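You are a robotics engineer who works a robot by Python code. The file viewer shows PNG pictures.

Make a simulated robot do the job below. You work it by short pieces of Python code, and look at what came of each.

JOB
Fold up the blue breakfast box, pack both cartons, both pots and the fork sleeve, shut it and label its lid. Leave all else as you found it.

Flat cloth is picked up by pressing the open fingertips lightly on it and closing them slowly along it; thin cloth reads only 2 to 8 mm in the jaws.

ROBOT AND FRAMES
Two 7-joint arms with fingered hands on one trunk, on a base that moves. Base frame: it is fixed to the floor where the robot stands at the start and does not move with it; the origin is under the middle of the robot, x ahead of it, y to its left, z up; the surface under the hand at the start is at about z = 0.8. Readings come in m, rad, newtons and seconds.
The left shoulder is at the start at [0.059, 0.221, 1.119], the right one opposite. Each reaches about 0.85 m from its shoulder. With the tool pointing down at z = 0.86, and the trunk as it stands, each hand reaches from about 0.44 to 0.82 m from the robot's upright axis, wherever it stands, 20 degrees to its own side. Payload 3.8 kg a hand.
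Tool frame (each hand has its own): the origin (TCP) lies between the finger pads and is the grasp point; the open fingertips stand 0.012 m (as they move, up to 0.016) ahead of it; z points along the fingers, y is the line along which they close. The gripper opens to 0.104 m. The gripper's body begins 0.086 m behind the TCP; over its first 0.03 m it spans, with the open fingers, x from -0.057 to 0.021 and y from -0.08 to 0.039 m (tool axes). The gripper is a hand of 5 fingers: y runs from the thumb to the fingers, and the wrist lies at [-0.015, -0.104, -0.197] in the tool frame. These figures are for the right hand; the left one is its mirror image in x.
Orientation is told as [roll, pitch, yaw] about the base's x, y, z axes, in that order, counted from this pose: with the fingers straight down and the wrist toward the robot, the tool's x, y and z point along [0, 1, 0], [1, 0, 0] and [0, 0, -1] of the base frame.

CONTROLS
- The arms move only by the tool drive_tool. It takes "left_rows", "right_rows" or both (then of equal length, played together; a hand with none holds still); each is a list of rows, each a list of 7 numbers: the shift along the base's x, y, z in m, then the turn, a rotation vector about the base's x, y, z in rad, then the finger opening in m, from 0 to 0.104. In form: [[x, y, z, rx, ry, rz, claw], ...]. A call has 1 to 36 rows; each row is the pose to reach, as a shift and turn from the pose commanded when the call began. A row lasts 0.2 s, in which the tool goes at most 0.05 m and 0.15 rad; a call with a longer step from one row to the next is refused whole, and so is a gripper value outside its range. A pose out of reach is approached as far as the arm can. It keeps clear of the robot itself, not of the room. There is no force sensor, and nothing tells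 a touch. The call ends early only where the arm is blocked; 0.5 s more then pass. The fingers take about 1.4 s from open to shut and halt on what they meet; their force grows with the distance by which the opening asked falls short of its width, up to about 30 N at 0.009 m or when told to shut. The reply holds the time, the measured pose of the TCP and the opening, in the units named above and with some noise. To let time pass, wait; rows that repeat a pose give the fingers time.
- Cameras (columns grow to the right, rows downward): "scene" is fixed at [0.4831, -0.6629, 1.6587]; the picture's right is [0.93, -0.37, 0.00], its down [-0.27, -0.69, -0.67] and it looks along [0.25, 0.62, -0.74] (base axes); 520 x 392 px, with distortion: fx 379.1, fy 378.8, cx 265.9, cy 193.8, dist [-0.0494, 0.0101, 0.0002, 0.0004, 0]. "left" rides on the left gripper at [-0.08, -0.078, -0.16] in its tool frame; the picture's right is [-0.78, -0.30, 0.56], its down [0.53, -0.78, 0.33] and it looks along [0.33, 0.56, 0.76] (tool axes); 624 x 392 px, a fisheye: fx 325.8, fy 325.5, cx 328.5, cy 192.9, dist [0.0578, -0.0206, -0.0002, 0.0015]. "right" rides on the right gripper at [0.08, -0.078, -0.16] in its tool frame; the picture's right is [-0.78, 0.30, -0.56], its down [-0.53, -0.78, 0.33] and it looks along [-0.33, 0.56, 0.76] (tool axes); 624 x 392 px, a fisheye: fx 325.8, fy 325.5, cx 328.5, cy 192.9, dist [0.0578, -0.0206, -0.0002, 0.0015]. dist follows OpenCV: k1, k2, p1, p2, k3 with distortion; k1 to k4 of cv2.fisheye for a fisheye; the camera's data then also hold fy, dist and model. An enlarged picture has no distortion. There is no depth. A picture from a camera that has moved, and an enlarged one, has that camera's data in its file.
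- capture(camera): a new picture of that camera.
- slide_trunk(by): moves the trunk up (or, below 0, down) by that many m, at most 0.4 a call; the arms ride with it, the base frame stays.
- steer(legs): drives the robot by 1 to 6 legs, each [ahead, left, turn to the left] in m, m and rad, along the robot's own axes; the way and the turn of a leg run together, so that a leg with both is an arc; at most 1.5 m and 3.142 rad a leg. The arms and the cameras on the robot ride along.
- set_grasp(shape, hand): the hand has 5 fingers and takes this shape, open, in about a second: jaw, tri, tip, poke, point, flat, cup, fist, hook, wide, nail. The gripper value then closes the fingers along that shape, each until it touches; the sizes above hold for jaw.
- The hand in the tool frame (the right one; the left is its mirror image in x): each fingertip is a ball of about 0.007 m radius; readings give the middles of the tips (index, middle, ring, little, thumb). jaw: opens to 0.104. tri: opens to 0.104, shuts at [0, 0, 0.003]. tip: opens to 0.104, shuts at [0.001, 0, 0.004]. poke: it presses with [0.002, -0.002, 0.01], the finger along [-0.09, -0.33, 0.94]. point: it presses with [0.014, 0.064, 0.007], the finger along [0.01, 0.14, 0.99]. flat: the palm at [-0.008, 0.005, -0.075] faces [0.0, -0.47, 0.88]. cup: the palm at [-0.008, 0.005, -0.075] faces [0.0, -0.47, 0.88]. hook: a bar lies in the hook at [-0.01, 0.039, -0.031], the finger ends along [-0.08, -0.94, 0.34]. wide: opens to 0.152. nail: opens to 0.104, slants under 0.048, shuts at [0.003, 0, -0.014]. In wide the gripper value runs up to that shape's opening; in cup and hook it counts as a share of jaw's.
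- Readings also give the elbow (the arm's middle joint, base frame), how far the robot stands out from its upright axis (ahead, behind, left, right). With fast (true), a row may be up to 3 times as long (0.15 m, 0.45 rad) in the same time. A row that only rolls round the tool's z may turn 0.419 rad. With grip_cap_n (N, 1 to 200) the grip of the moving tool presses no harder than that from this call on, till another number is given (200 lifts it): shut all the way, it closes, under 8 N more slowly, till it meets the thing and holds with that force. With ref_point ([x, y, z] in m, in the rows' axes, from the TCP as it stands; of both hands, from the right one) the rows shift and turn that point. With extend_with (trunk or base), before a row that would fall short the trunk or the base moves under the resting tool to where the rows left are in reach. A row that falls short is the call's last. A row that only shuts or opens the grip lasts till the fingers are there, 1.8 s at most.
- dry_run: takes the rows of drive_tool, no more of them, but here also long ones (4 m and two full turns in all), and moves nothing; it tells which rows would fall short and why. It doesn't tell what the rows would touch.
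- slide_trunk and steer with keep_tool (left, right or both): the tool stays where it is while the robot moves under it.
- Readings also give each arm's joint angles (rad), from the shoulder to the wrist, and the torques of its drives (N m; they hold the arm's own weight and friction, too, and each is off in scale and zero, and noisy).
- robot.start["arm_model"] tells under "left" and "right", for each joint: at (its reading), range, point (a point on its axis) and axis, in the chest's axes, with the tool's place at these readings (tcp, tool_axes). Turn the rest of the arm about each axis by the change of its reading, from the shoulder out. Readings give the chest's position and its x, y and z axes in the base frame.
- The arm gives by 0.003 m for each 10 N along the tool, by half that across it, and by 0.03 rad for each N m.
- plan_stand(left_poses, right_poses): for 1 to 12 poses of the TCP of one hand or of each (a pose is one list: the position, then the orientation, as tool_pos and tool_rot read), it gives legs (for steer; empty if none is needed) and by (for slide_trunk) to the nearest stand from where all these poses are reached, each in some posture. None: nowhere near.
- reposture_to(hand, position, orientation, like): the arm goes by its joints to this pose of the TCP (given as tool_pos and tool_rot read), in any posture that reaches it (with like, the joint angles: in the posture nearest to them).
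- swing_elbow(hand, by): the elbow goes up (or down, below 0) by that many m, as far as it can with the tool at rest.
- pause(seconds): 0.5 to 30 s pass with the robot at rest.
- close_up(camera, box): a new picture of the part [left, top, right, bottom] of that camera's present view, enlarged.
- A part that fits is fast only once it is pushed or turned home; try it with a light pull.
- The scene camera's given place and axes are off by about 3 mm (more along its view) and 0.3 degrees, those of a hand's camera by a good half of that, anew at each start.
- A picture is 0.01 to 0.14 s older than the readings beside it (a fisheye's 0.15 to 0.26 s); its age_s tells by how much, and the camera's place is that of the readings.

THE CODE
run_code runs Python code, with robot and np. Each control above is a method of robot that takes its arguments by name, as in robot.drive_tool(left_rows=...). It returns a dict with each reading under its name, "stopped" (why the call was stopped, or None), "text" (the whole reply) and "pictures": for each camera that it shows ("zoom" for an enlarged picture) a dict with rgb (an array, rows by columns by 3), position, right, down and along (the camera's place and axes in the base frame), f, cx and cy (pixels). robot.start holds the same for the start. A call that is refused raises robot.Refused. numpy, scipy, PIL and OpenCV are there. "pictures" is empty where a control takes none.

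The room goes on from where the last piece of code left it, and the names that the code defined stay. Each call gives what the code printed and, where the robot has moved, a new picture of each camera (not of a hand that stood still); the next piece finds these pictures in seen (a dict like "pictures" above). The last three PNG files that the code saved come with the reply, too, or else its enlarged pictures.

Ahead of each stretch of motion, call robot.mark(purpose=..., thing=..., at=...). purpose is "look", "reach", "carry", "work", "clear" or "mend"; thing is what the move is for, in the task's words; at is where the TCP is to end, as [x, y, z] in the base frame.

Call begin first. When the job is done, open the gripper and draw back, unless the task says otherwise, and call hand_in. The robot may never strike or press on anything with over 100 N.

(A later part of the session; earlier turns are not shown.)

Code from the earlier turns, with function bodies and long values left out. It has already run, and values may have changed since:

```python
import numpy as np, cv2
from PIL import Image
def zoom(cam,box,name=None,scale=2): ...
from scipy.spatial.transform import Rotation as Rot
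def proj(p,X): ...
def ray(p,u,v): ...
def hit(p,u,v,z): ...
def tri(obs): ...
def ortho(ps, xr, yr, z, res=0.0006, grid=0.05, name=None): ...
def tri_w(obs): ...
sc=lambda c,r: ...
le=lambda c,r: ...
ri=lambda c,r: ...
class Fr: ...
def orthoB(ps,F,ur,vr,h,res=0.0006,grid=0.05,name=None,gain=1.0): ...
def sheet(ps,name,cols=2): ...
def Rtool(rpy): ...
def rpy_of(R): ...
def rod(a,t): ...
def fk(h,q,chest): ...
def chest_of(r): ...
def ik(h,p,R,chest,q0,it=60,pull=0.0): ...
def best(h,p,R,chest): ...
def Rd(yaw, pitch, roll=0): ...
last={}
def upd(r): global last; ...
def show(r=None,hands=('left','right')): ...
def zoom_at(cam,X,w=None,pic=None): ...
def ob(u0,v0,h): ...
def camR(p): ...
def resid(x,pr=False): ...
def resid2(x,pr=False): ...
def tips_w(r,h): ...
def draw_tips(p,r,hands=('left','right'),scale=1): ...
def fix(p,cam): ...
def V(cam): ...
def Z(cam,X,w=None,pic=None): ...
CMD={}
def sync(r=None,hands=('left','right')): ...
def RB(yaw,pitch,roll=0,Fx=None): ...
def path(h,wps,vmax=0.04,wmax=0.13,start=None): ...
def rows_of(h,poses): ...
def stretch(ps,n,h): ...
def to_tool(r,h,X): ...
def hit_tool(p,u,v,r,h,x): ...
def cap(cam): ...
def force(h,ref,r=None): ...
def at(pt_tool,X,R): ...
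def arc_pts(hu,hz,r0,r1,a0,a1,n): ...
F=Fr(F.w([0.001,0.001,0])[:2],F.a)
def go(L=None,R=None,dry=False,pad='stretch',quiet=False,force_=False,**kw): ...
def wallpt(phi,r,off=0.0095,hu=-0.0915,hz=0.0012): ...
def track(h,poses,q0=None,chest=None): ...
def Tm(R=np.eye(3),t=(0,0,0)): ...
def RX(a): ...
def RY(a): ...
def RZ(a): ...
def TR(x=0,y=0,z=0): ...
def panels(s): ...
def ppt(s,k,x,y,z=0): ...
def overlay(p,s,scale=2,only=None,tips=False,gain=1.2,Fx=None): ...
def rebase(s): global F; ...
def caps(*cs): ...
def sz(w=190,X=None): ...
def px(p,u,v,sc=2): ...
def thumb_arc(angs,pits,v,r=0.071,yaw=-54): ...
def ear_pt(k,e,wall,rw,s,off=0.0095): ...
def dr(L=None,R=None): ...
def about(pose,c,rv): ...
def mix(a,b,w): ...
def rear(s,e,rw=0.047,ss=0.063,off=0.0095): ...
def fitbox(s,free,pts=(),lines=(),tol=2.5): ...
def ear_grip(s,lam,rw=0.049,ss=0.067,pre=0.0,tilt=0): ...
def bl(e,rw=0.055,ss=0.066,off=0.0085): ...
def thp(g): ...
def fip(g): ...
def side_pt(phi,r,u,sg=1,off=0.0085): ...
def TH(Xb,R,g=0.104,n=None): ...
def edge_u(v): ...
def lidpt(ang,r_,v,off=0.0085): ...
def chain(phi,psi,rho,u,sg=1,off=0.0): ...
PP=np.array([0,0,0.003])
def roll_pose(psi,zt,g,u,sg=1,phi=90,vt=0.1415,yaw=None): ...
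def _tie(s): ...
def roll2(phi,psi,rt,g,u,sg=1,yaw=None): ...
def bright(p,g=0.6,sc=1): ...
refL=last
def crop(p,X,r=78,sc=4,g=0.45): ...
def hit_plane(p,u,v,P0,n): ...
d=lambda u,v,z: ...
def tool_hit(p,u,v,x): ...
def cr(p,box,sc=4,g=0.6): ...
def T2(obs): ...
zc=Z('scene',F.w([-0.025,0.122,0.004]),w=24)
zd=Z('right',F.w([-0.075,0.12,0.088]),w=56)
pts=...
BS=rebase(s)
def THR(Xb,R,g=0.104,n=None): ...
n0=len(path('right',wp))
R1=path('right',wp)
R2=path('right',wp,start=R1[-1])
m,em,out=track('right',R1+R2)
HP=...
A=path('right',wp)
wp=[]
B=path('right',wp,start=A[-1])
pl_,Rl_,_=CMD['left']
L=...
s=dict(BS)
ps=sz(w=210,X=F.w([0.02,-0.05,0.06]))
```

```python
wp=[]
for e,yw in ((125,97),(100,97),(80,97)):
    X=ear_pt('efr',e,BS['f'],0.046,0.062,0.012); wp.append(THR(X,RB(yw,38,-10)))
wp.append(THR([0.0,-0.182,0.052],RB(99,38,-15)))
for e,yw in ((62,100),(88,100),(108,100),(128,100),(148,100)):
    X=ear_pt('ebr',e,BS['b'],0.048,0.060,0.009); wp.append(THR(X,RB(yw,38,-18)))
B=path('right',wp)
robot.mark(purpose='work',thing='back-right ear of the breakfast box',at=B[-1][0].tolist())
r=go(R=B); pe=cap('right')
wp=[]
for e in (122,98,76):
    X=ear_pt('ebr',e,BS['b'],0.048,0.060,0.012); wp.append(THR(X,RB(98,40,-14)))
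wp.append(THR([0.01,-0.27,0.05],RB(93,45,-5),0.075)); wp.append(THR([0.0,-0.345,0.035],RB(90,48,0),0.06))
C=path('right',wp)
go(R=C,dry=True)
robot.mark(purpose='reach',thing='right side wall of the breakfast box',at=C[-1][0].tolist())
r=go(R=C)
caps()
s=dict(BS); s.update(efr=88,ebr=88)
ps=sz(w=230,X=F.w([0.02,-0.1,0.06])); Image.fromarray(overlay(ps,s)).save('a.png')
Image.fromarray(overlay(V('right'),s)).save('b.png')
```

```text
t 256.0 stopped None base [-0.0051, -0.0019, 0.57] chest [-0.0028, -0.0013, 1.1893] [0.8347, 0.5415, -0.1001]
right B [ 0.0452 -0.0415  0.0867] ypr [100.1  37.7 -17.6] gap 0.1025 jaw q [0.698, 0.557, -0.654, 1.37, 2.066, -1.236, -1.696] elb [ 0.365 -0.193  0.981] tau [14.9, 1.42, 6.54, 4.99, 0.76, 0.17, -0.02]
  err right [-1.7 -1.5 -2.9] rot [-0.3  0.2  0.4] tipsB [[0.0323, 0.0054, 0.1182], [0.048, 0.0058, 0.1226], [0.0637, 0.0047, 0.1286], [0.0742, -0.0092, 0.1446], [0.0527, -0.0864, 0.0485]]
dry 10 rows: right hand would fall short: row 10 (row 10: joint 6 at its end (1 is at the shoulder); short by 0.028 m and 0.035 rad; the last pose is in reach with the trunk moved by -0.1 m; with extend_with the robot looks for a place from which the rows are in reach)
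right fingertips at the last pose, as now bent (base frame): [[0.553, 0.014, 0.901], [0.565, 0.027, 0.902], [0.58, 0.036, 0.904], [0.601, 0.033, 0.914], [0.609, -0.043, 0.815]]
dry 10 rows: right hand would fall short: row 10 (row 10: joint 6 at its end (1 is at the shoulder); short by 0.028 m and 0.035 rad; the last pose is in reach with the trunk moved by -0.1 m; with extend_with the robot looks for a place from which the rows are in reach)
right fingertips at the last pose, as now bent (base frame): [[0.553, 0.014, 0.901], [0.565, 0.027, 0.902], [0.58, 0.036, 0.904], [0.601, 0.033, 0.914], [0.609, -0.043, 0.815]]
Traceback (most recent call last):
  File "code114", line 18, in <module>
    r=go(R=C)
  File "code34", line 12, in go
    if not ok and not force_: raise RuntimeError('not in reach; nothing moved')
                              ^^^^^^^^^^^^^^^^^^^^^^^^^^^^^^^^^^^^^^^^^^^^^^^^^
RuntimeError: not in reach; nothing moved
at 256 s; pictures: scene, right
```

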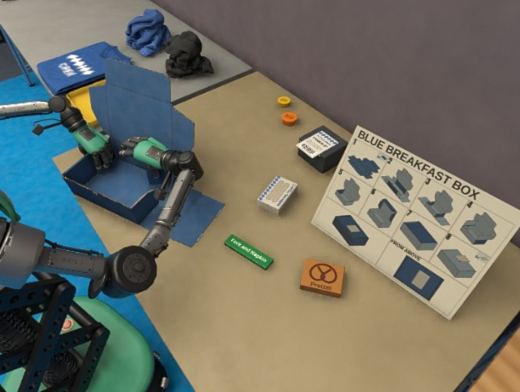

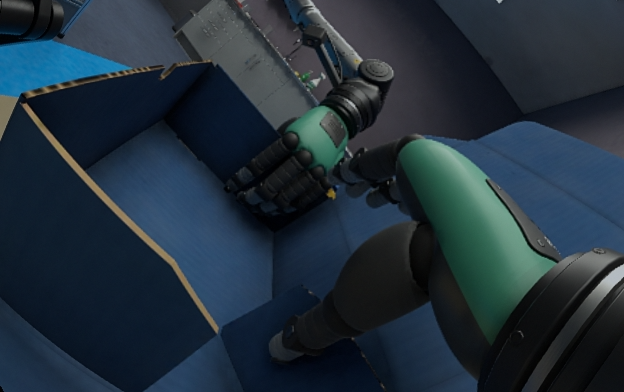

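```python
def RG(pt,gam,yaw=90): return RB(yaw,pt)@Rot.from_euler('y',-gam,degrees=True).as_matrix()
def roll3(phi,psi,rt,g,u,gam):
    w,rho,pt,T=roll2(phi,psi,rt,g,u,sg=-1); return TH(T,RG(pt,gam),g),rho,pt,T
def seqR(gam,u=0.0):
    P=[TH([u,-0.27,0.05],RG(45,gam),0.06),TH([u,-0.335,0.02],RG(50,gam),0.04),(F.w([u,-0.268,0.033]),RG(50,gam),0.0)]
    for phi,psi,pt in ((25,37,32),(56,34,9),(87,35,-8)): P.append((at(PP,F.w(chain(phi,psi,0.046,u,-1)),RG(pt,gam)),RG(pt,gam),0))
    P+= [TH([u,-0.27,0.10],RG(55,gam),0.064),TH([u,-0.27,0.042],RG(60,gam),0.064)]
    for phi,psi,rt in ((48,96,0.066),(88,96,0.066),(90,126,0.058)): P.append(roll3(phi,psi,rt,0.06,u,gam)[0])
    P.append(TH([u,-0.1405,0.02],RG(0,gam),0.01))
    return P
ch=chest_of(last); print(type(ch),ch)
for gam in (0,15,25,35):
    for u in (0.0,-0.03):
        P=path('right',seqR(gam,u)); m,em,out=track('right',P)
        print(gam,u,'margin',round(m,2),'err',round(em,4),'min elbow z',round(min(o[2][3][2] for o in out),3),'q6',round(min(o[0][5] for o in out),2),round(max(o[0][5] for o in out),2),'q7',round(min(o[0][6] for o in out),2),'q5',round(max(o[0][4] for o in out),2))
```

```text
<class 'tuple'> (array([-0.0028, -0.0013,  1.1893]), array([[ 8.347e-01, -5.442e-01,  8.430e-02],
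       [ 5.415e-01,  8.390e-01,  5.390e-02],
       [-1.001e-01,  7.000e-04,  9.950e-01]]))
0 0.0 margin 0.02 err 0.0298 min elbow z 0.986 q6 -1.99 -1.32 q7 -2.17 q5 2.84
0 -0.03 margin 0.02 err 0.015 min elbow z 0.962 q6 -1.99 -1.32 q7 -2.18 q5 2.84
15 0.0 margin 0.02 err 0.0002 min elbow z 0.938 q6 -1.99 -1.23 q7 -2.22 q5 2.28
15 -0.03 margin 0.1 err 0.0 min elbow z 0.93 q6 -1.91 -1.21 q7 -2.05 q5 2.3
25 0.0 margin 0.21 err 0.0 min elbow z 0.919 q6 -1.8 -1.14 q7 -2.11 q5 2.22
25 -0.03 margin 0.23 err 0.0 min elbow z 0.914 q6 -1.78 -1.11 q7 -2.07 q5 2.24
35 0.0 margin 0.32 err 0.0 min elbow z 0.905 q6 -1.68 -1.06 q7 -2.15 q5 2.16
35 -0.03 margin 0.21 err 0.0 min elbow z 0.903 q6 -1.67 -1.04 q7 -2.12 q5 2.18
at 256 s; pictures: none, as the robot has not moved
```

```python
wp=[]
for e in (122,98,76):
    X=ear_pt('ebr',e,BS['b'],0.048,0.060,0.012); wp.append(THR(X,RB(96,40,-17)))
wp.append(TH([0.0,-0.26,0.07],RG(45,22),0.07)); wp.append(TH([-0.015,-0.335,0.075],RG(52,22),0.05))
C=path('right',wp)
Rl_=RB(-90,0,0)
pz=lambda z,v=0.1305:F.w([0.012,v,z])
Lw=[(None,None,0.0,2),(F.w([0.018,0.1305,0.016]),None,0.014,1),(pz(0.026),Rl_,0.028,1),(pz(0.058),Rl_,0.028,1),(pz(0.066),Rl_,0.02,1),(pz(0.066),Rl_,0.0,2),(pz(0.066),Rl_,0.0,1),(pz(0.053),Rl_,0.0,2)]
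L=path('left',Lw); print(len(L),len(C))
robot.mark(purpose='reach',thing='right side wall of the breakfast box',at=C[-1][0].tolist())
r=go(L=L,R=C,pad='hold'); print(force('left',refL))
piv=F.w([0,0.134,0]); L=path('left',[about(CMD['left'],piv,-F.R[:,0]*np.radians(8))+(3,)])
robot.mark(purpose='work',thing='breakfast box',at=L[-1][0].tolist())
r=go(L=L)
caps()
s=dict(BS); s.update(efr=88,ebr=88,rol=-5,dz=0.134*np.sin(np.radians(5)))
ps=sz(w=230,X=F.w([0.02,-0.1,0.06])); Image.fromarray(overlay(ps,s)).save('a.png')
pr=V('right'); Image.fromarray(overlay(pr,s)).save('b.png')
```

```text
11 10
t 259.4 stopped None base [-0.0051, -0.0019, 0.57] chest [-0.0036, -0.0012, 1.1896] [0.8347, 0.5416, -0.0994]
left B [0.0134 0.1303 0.059 ] ypr [-90.4   0.1   0.5] gap 0.0037 jaw q [0.866, 0.927, -0.977, 1.859, -1.611, 1.103, 2.388] elb [-0.083  0.47   1.058] tau [4.35, 0.68, 2.23, 0.87, -0.15, -0.43, -0.1]
right B [-0.0167 -0.3196  0.0951] ypr [ 89.8  51.6 -22. ] gap 0.05 jaw q [0.473, 0.85, -0.258, 0.988, 2.463, -1.682, -1.998] elb [ 0.353 -0.288  1.013] tau [12.46, 6.25, 5.59, 3.28, 0.76, -0.17, -0.03]
  err left [ 1.4 -0.2  6. ] rot [-0.1 -0.5 -0.4] tipsB [[0.0067, 0.1256, 0.0558], [0.0247, 0.1249, 0.0567], [0.04, 0.1259, 0.0595], [0.0566, 0.1265, 0.0718], [0.0124, 0.1439, 0.0573]]
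  err right [-0.5 -2.9 -6. ] rot [-0.4 -0.  -0.2] tipsB [[-0.0205, -0.2952, 0.1159], [-0.0052, -0.2995, 0.1206], [0.0088, -0.3067, 0.1265], [0.0177, -0.3186, 0.1393], [-0.0152, -0.338, 0.0673]]
[ 1.6 -3.6 10.1]
t 260.5 stopped None base [-0.0051, -0.0019, 0.57] chest [-0.0019, -0.0018, 1.1899] [0.8348, 0.5416, -0.0994]
left B [0.0127 0.135  0.0589] ypr [-90.6   8.1   0.5] gap 0.0037 jaw q [0.773, 0.983, -0.909, 1.845, -1.447, 1.009, 2.22] elb [-0.107  0.467  1.056] tau [3.53, 3.64, 2.48, -0.91, -0.8, 0.31, -0.08]
  err left [ 0.7 -2.9  5.9] rot [-0.1 -0.5 -0.5] tipsB [[0.0075, 0.1288, 0.057], [0.024, 0.1293, 0.0574], [0.0406, 0.1287, 0.0602], [0.0552, 0.1312, 0.0721], [0.013, 0.1481, 0.055]]
at 260 s; pictures: scene, right, left, a.png, b.png
```

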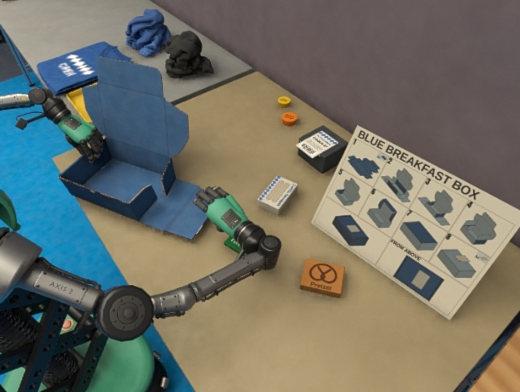

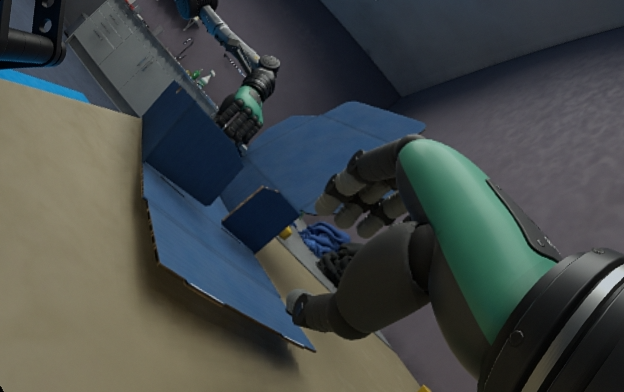

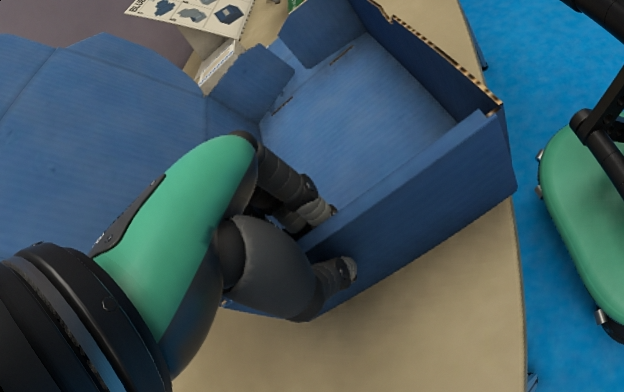

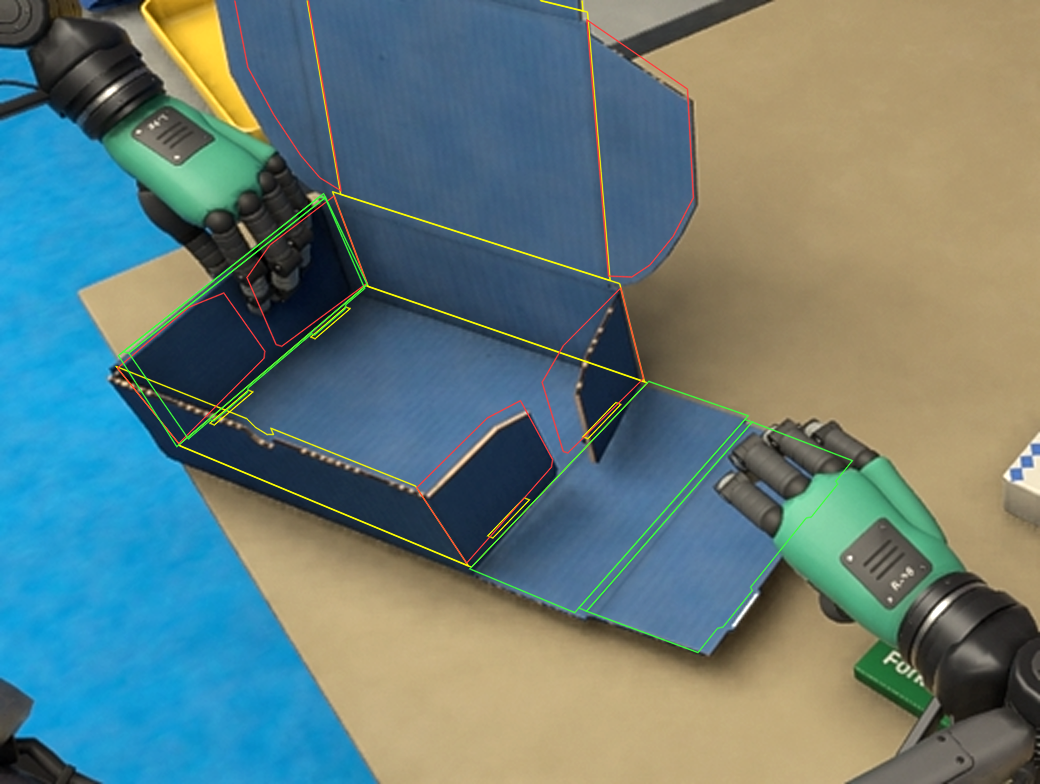

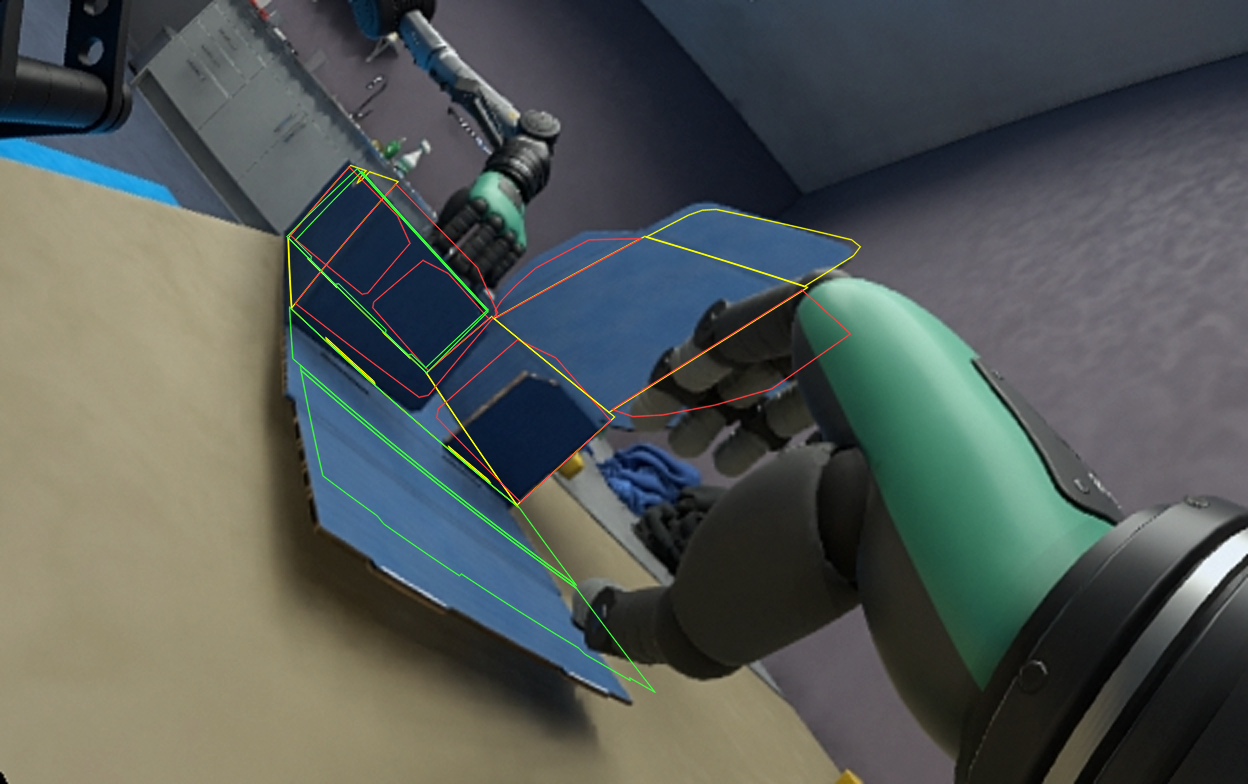

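```python
pts=[px(ps,708,656)+('ir',0.082,-0.086),px(ps,646,384)+('base',0.0915,-0.133),px(ps,696,101)+('dr',0.148,-0.075),px(ps,697,209)+('dr',0.078,-0.075),
     px(ps,597,462)+('ebr',0.005,-0.0865),px(ps,578,395)+('ebr',0.066,-0.0875),px(ps,527,412)+('efr',0.066,0.0875),px(ps,425,497)+('f',0.0822,0.1305),px(ps,112,378)+('f',0.0822,-0.1305),
     px(pr,317,529)+('ir',0.082,-0.086),px(pr,632,703)+('ir',0.082,0.086),px(pr,527,372)+('ebr',0.066,-0.0875),px(pr,516,504)+('base',0.0915,-0.133)]
s=fitbox(s,['du','dv','dz','rol','pit','yaw','b','lid','ebr','f','efr'],pts,tol=4)
print(ppt(s,'ir',0.082,0.0),ppt(s,'ir',0.046,0.0),ppt(s,'base',0,0.133))
Image.fromarray(overlay(pr,s)).save('b.png')
t=dict(BS); t.update(efr=85,ebr=148); Image.fromarray(overlay(pe,t)).save('a.png')
```

```text
{'du': np.float64(-0.0014), 'dv': np.float64(0.0027), 'dz': np.float64(0.0091), 'rol': np.float64(-2.8), 'pit': np.float64(1.1), 'yaw': np.float64(1.8), 'b': np.float64(85.8), 'lid': np.float64(-12.6), 'ebr': np.float64(72.5), 'f': np.float64(83.5), 'efr': np.float64(85.4)} rms mm 1.35
[ 0.00782869 -0.30224586  0.0254736 ] [ 0.00673958 -0.26630664  0.02368872] [-0.00543732  0.13551389  0.00373277]
at 260 s; pictures: b.png, a.png
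```

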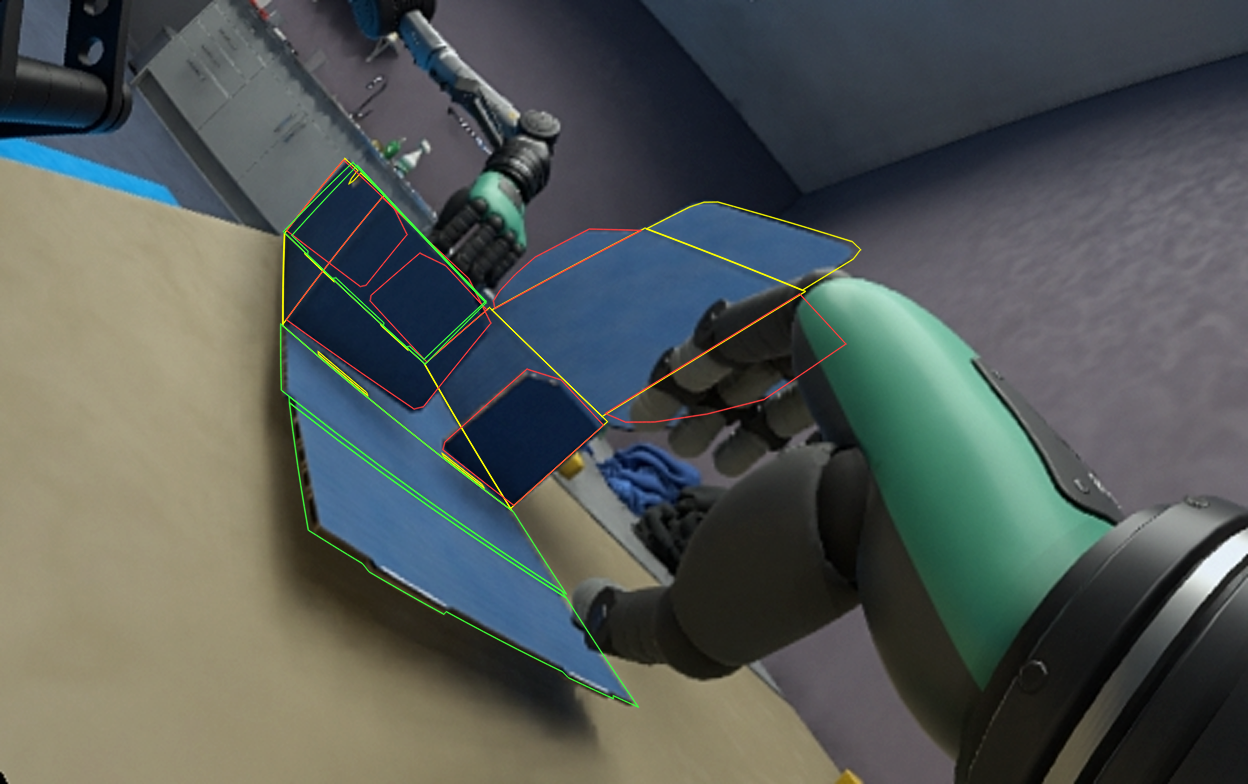

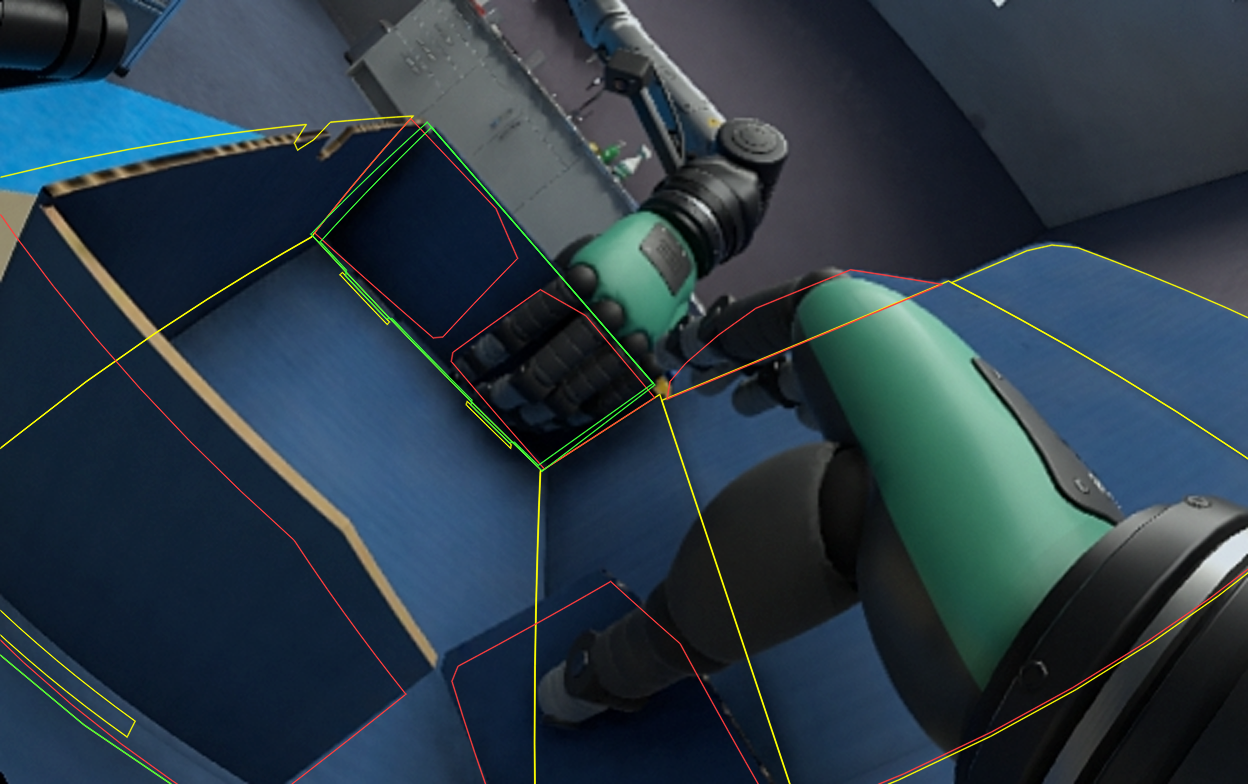

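```python
L=path('left',[about(CMD['left'],piv,-F.R[:,0]*np.radians(3.5))+(2,)])
Rg=RG(50,22,91)
cz=np.array([0,0.002,0.005])
wp=[TH(np.array([-0.006,-0.332,0.04])+cz,Rg,0.044),TH(np.array([0.0,-0.322,0.018])+cz,Rg,0.04),TH(np.array([0.003,-0.304,0.014])+cz,Rg,0.04),(F.w(np.array([0.004,-0.2685,0.034])+cz),Rg,0.04,2)]
C=path('right',wp)
robot.mark(purpose='reach',thing='right side wall of the breakfast box',at=C[-1][0].tolist())
r=go(L=L,R=C,pad='hold'); refR3=r
caps()
s.update(rol=-5,dz=0.0135)
ps=sz(w=230,X=F.w([0.02,-0.1,0.06])); Image.fromarray(overlay(ps,s)).save('a.png')
pr=V('right'); Image.fromarray(overlay(pr,s)).save('b.png')
```

```text
t 262.1 stopped None base [-0.0051, -0.0019, 0.57] chest [-0.001, -0.0016, 1.1895] [0.8346, 0.5416, -0.1]
left B [0.0121 0.141  0.0586] ypr [-90.3  11.4   0.6] gap 0.0035 jaw q [0.728, 1.007, -0.876, 1.838, -1.37, 0.976, 2.143] elb [-0.114  0.469  1.055] tau [4.17, 3.76, 2.93, -1.04, -1.03, -0.09, -0.12]
right B [ 0.0025 -0.2678  0.0362] ypr [ 90.7  49.9 -21.7] gap 0.0387 jaw q [0.524, 0.723, -0.365, 0.906, 2.372, -1.618, -2.105] elb [ 0.356 -0.256  0.99 ] tau [12.36, 5.31, 5.05, 4.12, 0.82, -0.2, -0.01]
  err left [ 0.1 -0.2  6. ] rot [ 0.1 -0.6 -0.2] tipsB [[0.0069, 0.1347, 0.0571], [0.0226, 0.135, 0.0571], [0.0399, 0.1349, 0.0603], [0.0545, 0.1381, 0.072], [0.0116, 0.152, 0.0546]]
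  err right [-1.5 -1.3 -2.8] rot [-0.1  0.2 -0.1] tipsB [[-0.0016, -0.2457, 0.0528], [0.0142, -0.2499, 0.0569], [0.0286, -0.2568, 0.0636], [0.037, -0.2692, 0.0765], [0.0037, -0.2839, 0.0126]]
at 262 s; pictures: scene, right, left, a.png, b.png
```

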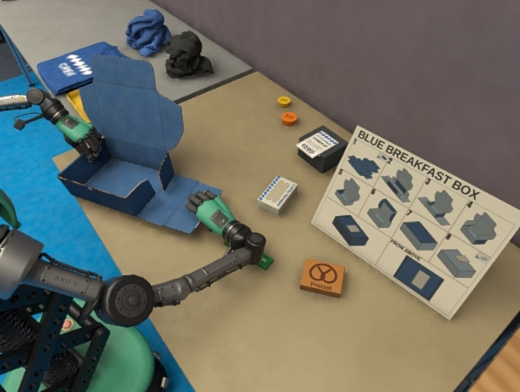

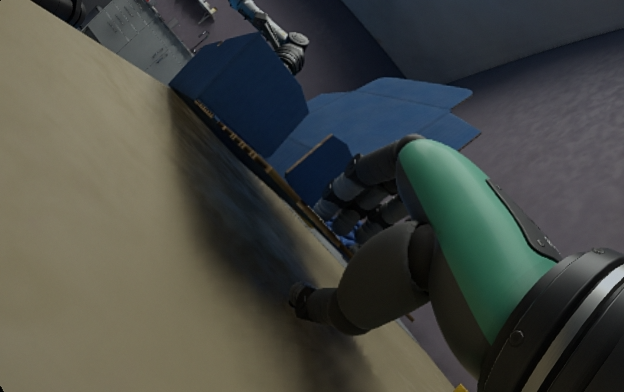

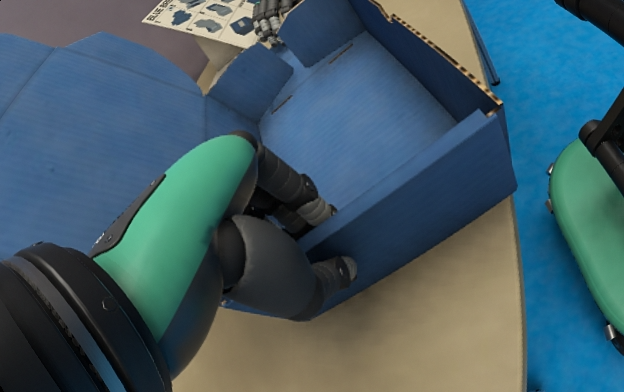

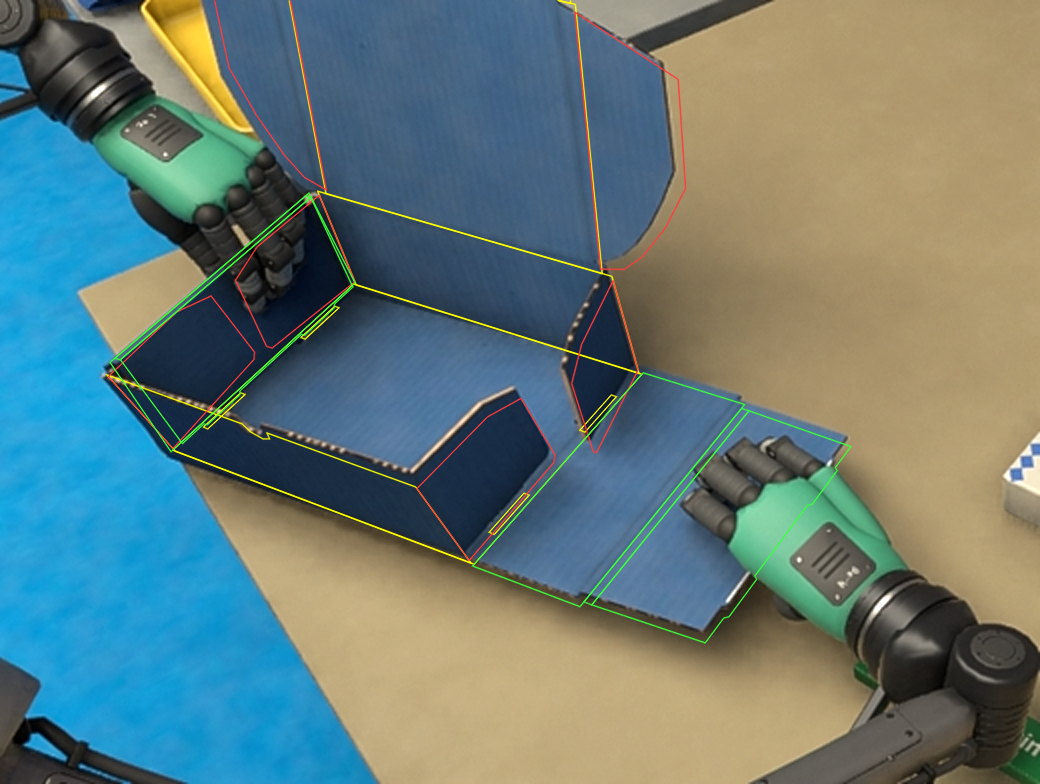

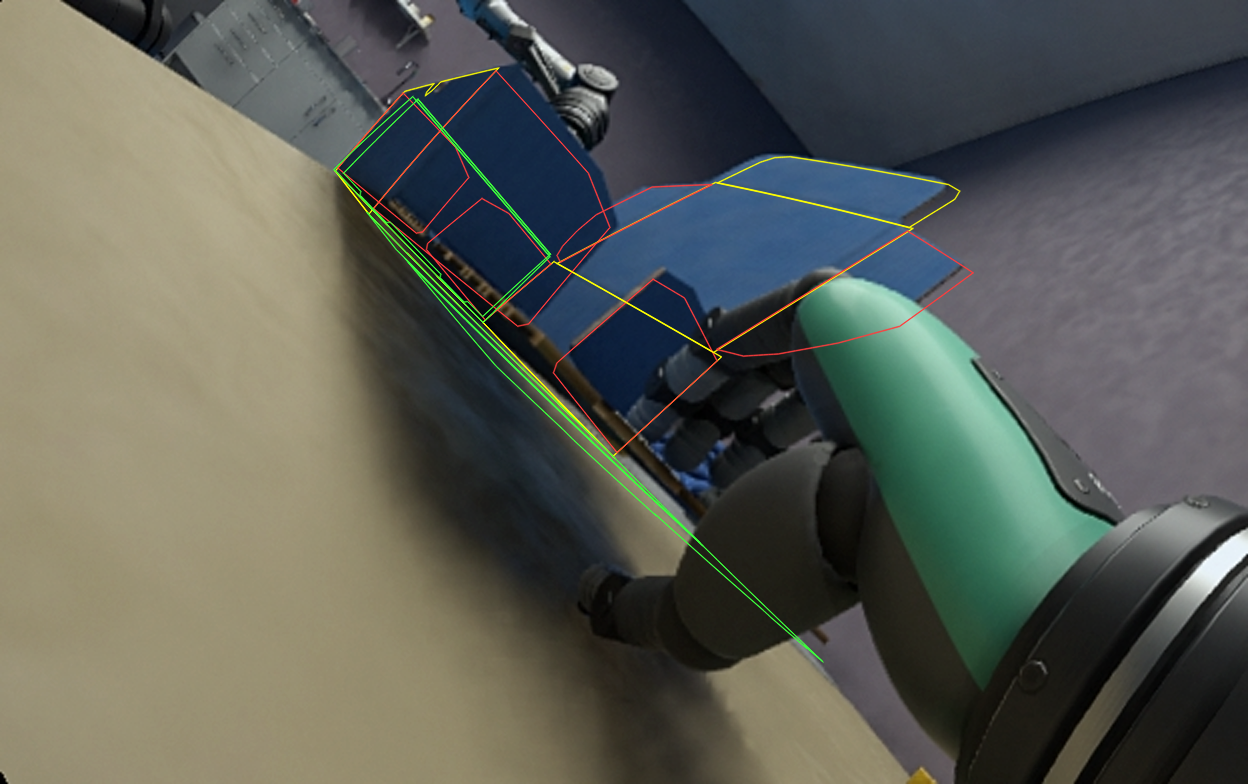

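```python
robot.mark(purpose='reach',thing='right side wall of the breakfast box',at=CMD['right'][0].tolist())
r=go(R=path('right',[(None,None,0.0,1)]))
pl_,Rl_,_=CMD['left']; R0l=RB(-90,0,0)
Lw=[(pl_+d(0,-0.002,0.008),RB(-90,9),0.016,1),(pl_+d(0,-0.004,0.018),RB(-90,6),0.03,1),(F.w([0.01,0.134,0.105]),RB(-90,3),0.03,1),(F.w([0.005,0.10,0.125]),R0l,0.024,1),(F.w([0.0,0.05,0.105]),R0l,0.02,2),(F.w([0.0,0.03,0.06]),R0l,0.02,2),(F.w([0,0.028,0.028]),R0l,0.02,1),(F.w([0,0.028,0.001]),R0l,0.02,3)]
L=path('left',Lw); n=len(L)
pr_=CMD['right'][0]
C=path('right',[(None,None,0.0,n-3),(pr_+d(0,0.008,0),None,0.0,3)])
robot.mark(purpose='work',thing='floor of the breakfast box',at=L[-1][0].tolist())
r=go(L=L,R=C); print(force('left',refL),force('right',refR3))
caps()
s.update(rol=0,dz=0,pit=0,or_=3,sr=18,ir=18)
ps=sz(w=230,X=F.w([0.02,-0.1,0.06])); Image.fromarray(overlay(ps,s)).save('a.png')
pr=V('right'); Image.fromarray(overlay(pr,s)).save('b.png')
pl=V('left'); Image.fromarray(overlay(pl,s)).save('c.png')
```

```text
t 263.8 stopped None base [-0.005, -0.0019, 0.57] chest [-0.0007, -0.0017, 1.1895] [0.8347, 0.5416, -0.1001]
right B [ 0.0028 -0.2675  0.0366] ypr [ 91.   50.1 -22. ] gap 0.0094 jaw q [0.525, 0.721, -0.363, 0.902, 2.375, -1.621, -2.108] elb [ 0.356 -0.256  0.99 ] tau [11.86, 5.94, 5.19, 2.49, 0.5, -0.08, -0.06]
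  err right [-1.2 -1.  -2.4] rot [ 0.1  0.  -0. ] tipsB [[0.0003, -0.2588, 0.0419], [0.0145, -0.2616, 0.0447], [0.0283, -0.2711, 0.0482], [0.0366, -0.2821, 0.0607], [0.0019, -0.2698, 0.0331]]
t 266.7 stopped None base [-0.005, -0.002, 0.57] chest [-0.0032, -0.0034, 1.1905] [0.8348, 0.5416, -0.0985]
left B [0.0006 0.0273 0.0134] ypr [-89.8  -0.4   0.9] gap 0.0223 jaw q [0.89, 0.641, -1.114, 1.735, -1.854, 1.038, 2.564] elb [-0.015  0.436  1.019] tau [1.08, 0.21, -3.09, -1.76, -0.83, -0.22, -0.47]
right B [ 0.0029 -0.2619  0.037 ] ypr [ 91.   49.8 -22.3] gap 0.0052 jaw q [0.506, 0.723, -0.356, 0.941, 2.374, -1.595, -2.1] elb [ 0.35  -0.257  0.988] tau [10.67, 3.2, 2.78, 5.58, 0.64, -0.62, 0.18]
  err left [ 0.6 -0.7 12.4] rot [ 0.4 -0.9  0.2] tipsB [[-0.0056, 0.0125, 0.0096], [0.012, 0.0122, 0.011], [0.0282, 0.0093, 0.0134], [0.0424, 0.0081, 0.0257], [0.0008, 0.0453, 0.0121]]
  err right [-1.1 -3.4 -2. ] rot [-0.2 -0.2 -0.2] tipsB [[0.0001, -0.2554, 0.0392], [0.0142, -0.2598, 0.0424], [0.0281, -0.2678, 0.0458], [0.0371, -0.2773, 0.0597], [0.0032, -0.2655, 0.0309]]
[-0.9  2.  24.1] [ 1.3 -5.3  1.4]
at 267 s; pictures: scene, right, left, a.png, b.png, c.png
```

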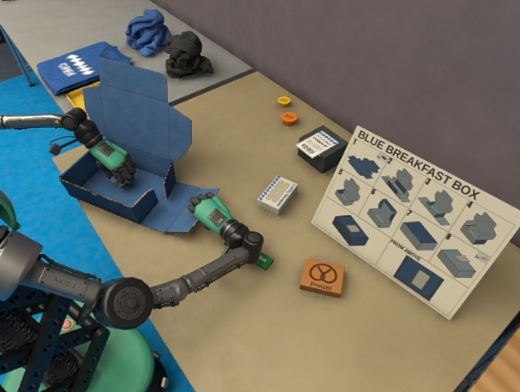

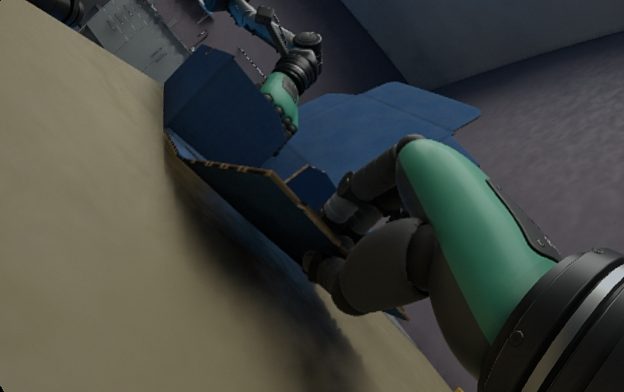

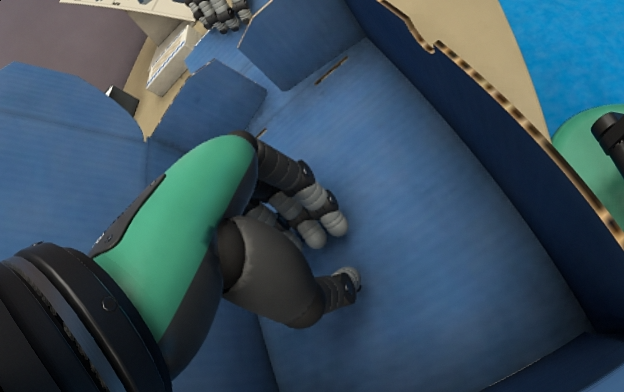

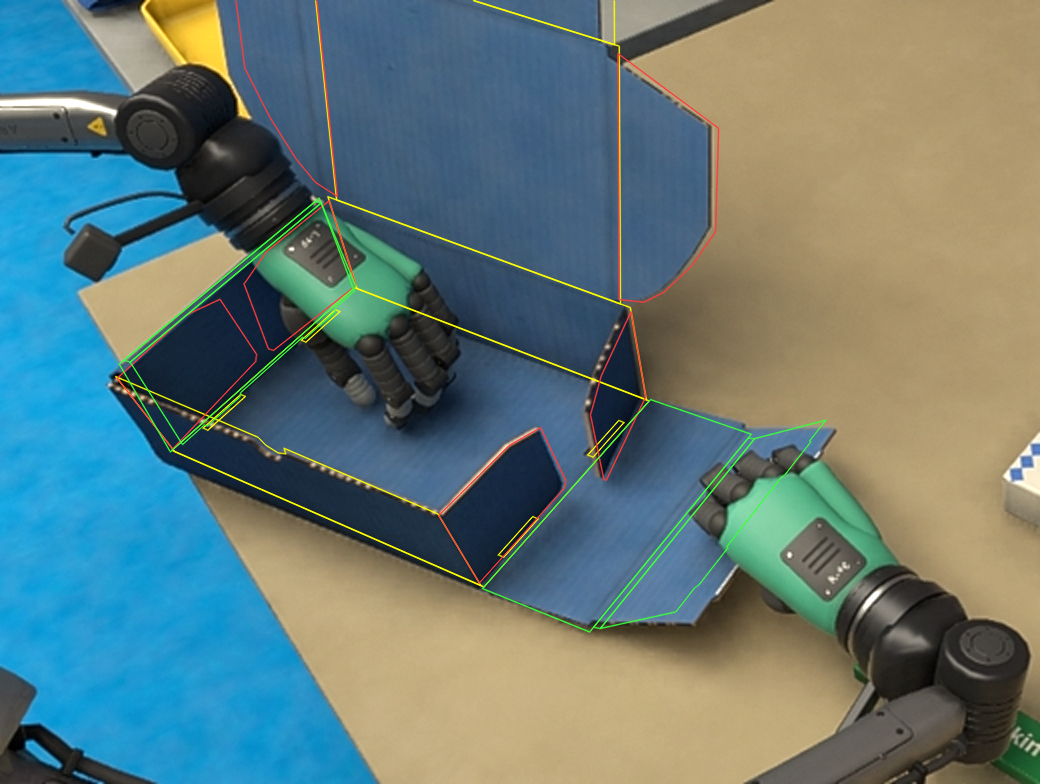

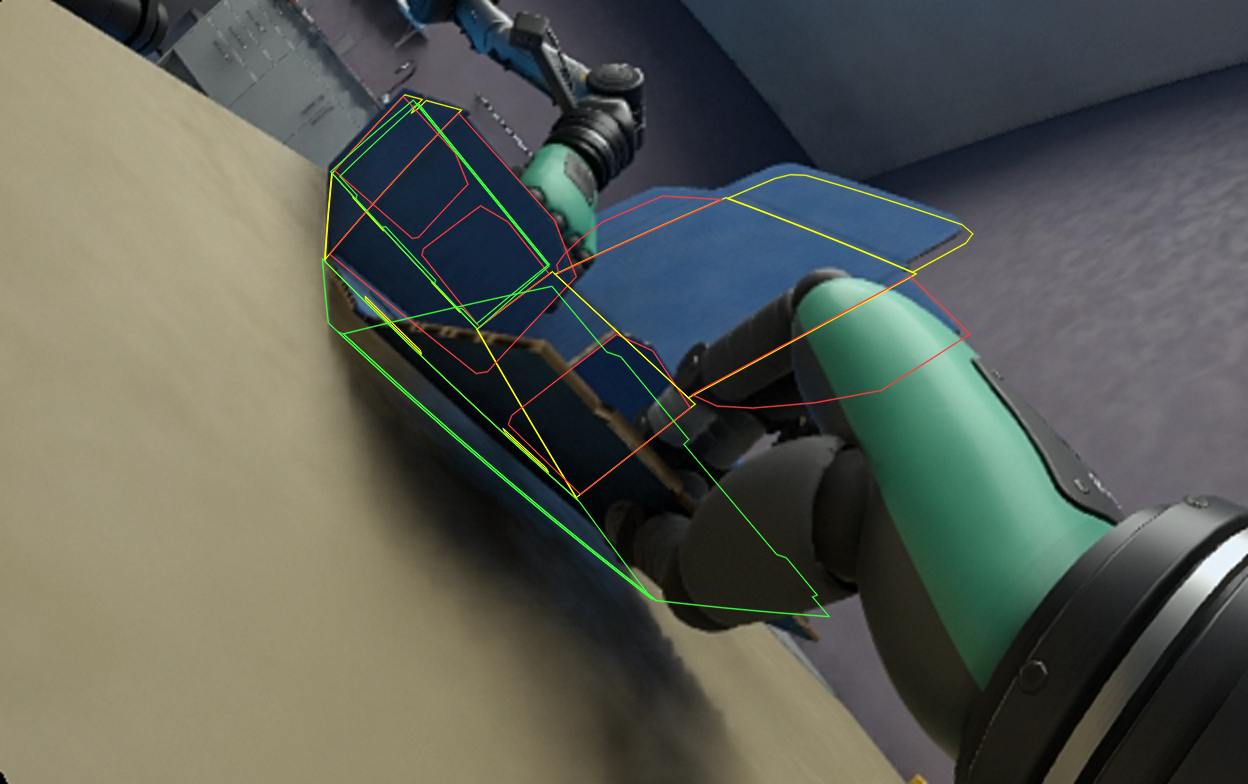

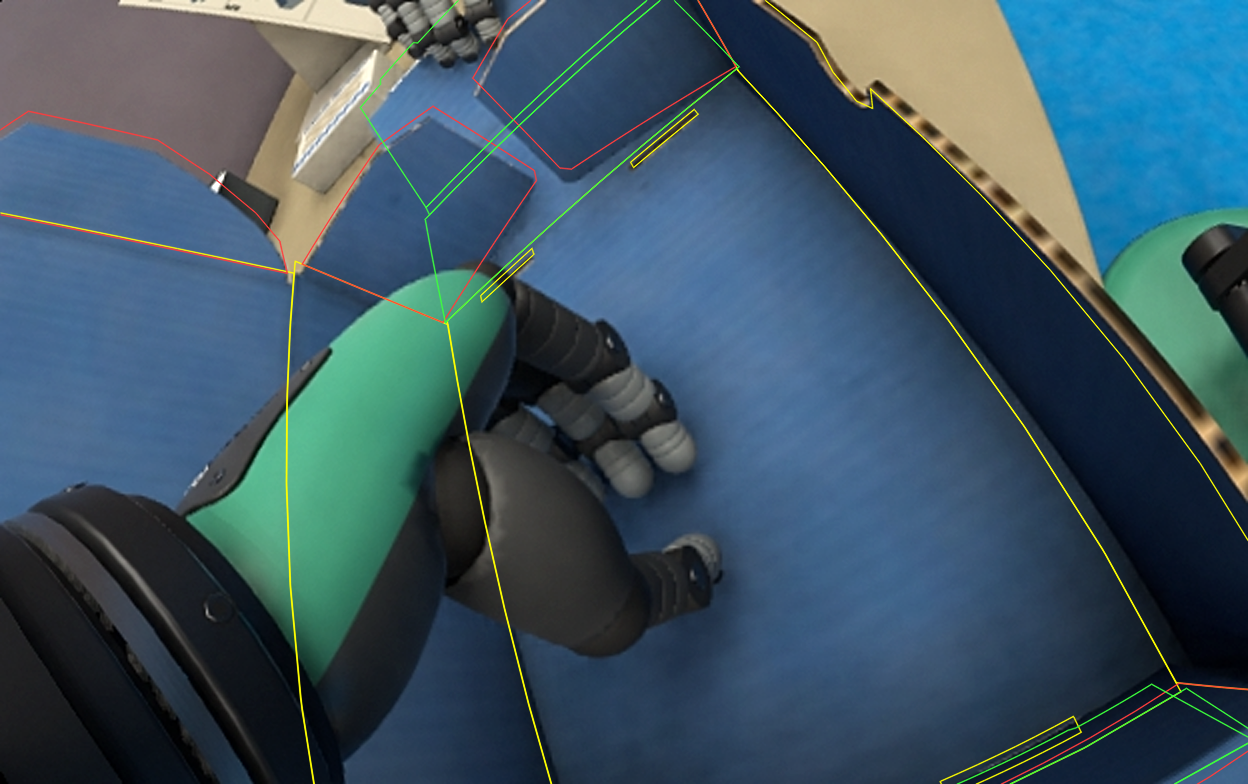

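```python
pts=[px(ps,695,624)+('ir',0.082,-0.086),px(ps,835,430)+('ir',0.082,0.086),px(ps,647,400)+('base',0.0915,-0.133),px(ps,713,125)+('dr',0.148,-0.075),px(ps,712,228)+('dr',0.078,-0.075),
     px(ps,603,480)+('ebr',0.005,-0.0865),px(ps,586,406)+('ebr',0.066,-0.0875),px(ps,538,430)+('efr',0.066,0.0875),px(ps,440,515)+('f',0.0822,0.1305),px(ps,111,382)+('f',0.0822,-0.1305),px(ps,589,624)+('or_',0.0845,-0.093),
     px(pr,540,344)+('ir',0.082,-0.086),px(pr,816,636)+('ir',0.082,0.086),px(pr,357,312)+('or_',0.0845,-0.093),px(pl,1180,668)+('base',-0.089,0.126),px(pl,740,70)+('base',-0.0915,-0.1305)]
s.update(sr=8)
s=fitbox(s,['du','dv','yaw','b','lid','ebr','f','efr','or_','ir'],pts,tol=4)
BS=rebase(s); show()
M=panels(BS)['ir'][0]; X=F.b(tips_w(last,'right')[[0,4]].mean(0)); print(X,(np.linalg.inv(M)@np.r_[X,1])[:3], F.b(CMD['right'][0]+CMD['right'][1]@PP))
Image.fromarray(overlay(pr,BS)).save('b.png')
```

```text
{'du': np.float64(-0.0044), 'dv': np.float64(0.0042), 'yaw': np.float64(2.9), 'b': np.float64(84.2), 'lid': np.float64(-10.1), 'ebr': np.float64(72.9), 'f': np.float64(83.6), 'efr': np.float64(84.7), 'or_': np.float64(7.6), 'ir': np.float64(11.1)} rms mm 1.1
t 266.7 stopped None base [-0.005, -0.002, 0.57] chest [-0.0032, -0.0034, 1.1905] [0.8348, 0.5416, -0.0985]
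left B [0.0062 0.0228 0.0134] ypr [-92.7  -0.4   0.9] gap 0.0223 jaw q [0.89, 0.641, -1.114, 1.735, -1.854, 1.038, 2.564] elb [-0.015  0.436  1.019] tau [1.08, 0.21, -3.09, -1.76, -0.83, -0.22, -0.47]
right B [-0.006  -0.2661  0.037 ] ypr [ 88.2  49.8 -22.3] gap 0.0052 jaw q [0.506, 0.723, -0.356, 0.941, 2.374, -1.595, -2.1] elb [ 0.35  -0.257  0.988] tau [10.67, 3.2, 2.78, 5.58, 0.64, -0.62, 0.18]
[-0.0072376  -0.26466017  0.03509157] [ 4.71260934e-02 -7.23760494e-03  3.49823263e-06] [-0.00359563 -0.26071283  0.03721205]
at 267 s; pictures: b.png
```

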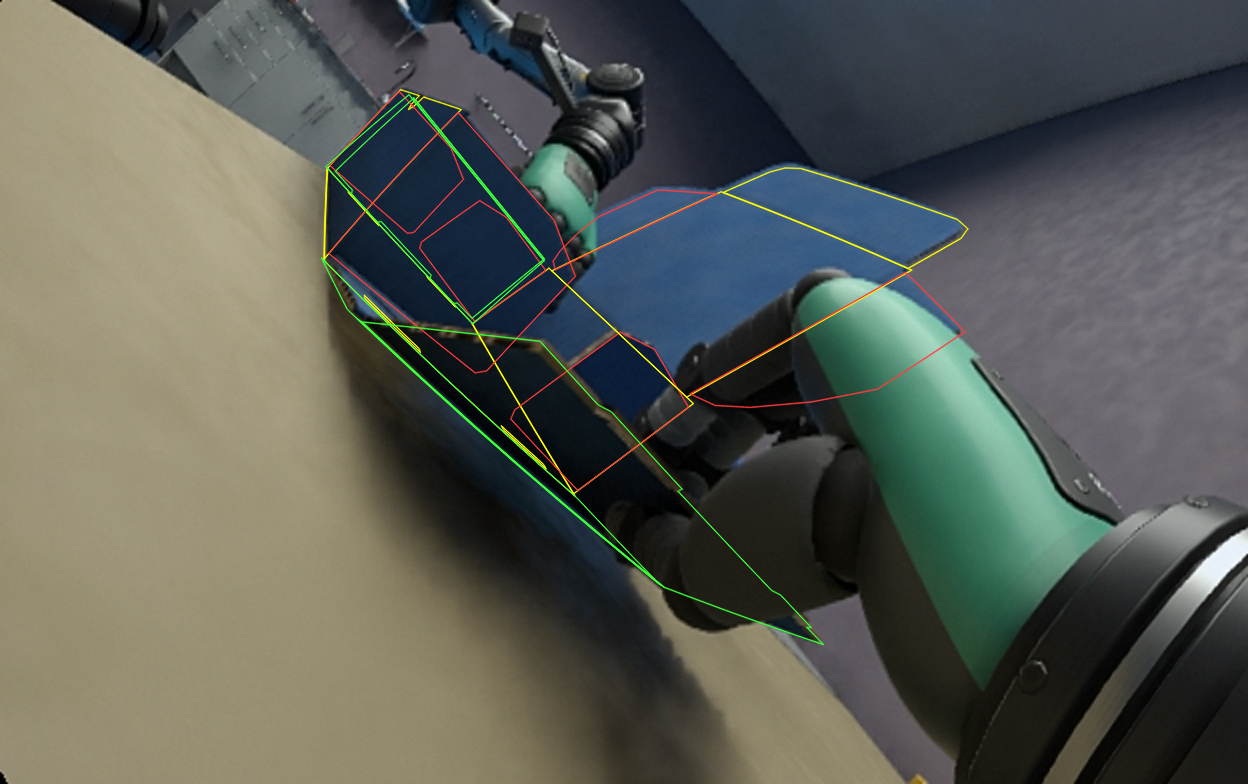

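```python
OFFR=np.array([0.002,0.002,0.003])
def PW(phi,psi,pt,gam=22): 
    R_=RG(pt,gam,89); return (at(PP,F.w(chain(phi,psi,0.047,-0.007,-1)+OFFR),R_),R_,0.0)
C=path('right',[PW(11,29,46),PW(18,34,39),PW(27,36,32),PW(36,36,25),PW(46,36,18)],wmax=0.145)
robot.mark(purpose='work',thing='right side wall of the breakfast box',at=C[-1][0].tolist())
r=go(R=C); print(force('left',refL),force('right',refR3))
caps()
s=dict(BS); s.update(or_=46,sr=18,ir=18,ebr=83)
ps=sz(w=230,X=F.w([0.02,-0.1,0.06])); Image.fromarray(overlay(ps,s)).save('a.png')
pl=V('left'); Image.fromarray(overlay(pl,s)).save('c.png')
```

```text
t 268.2 stopped None base [-0.0051, -0.002, 0.57] chest [-0.003, -0.0032, 1.1901] [0.8349, 0.5415, -0.099]
right B [-0.0074 -0.2035  0.1117] ypr [ 89.   16.7 -21.4] gap 0.0039 jaw q [0.49, 1.052, -0.456, 1.763, 1.988, -1.141, -1.595] elb [ 0.359 -0.327  1.05 ] tau [16.42, 2.41, 10.56, 6.97, 2.53, 0.89, 0.23]
  err right [-1.2 -3.8 -7.9] rot [-1.3  0.6  0.2] tipsB [[-0.0114, -0.1993, 0.1101], [0.004, -0.2001, 0.1136], [0.018, -0.2002, 0.1232], [0.0277, -0.2015, 0.1399], [-0.005, -0.2131, 0.1081]]
[-1.6  1.4 29.9] [ -2.6  -3.6 -10.4]
at 268 s; pictures: scene, right, left, a.png, c.png
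```

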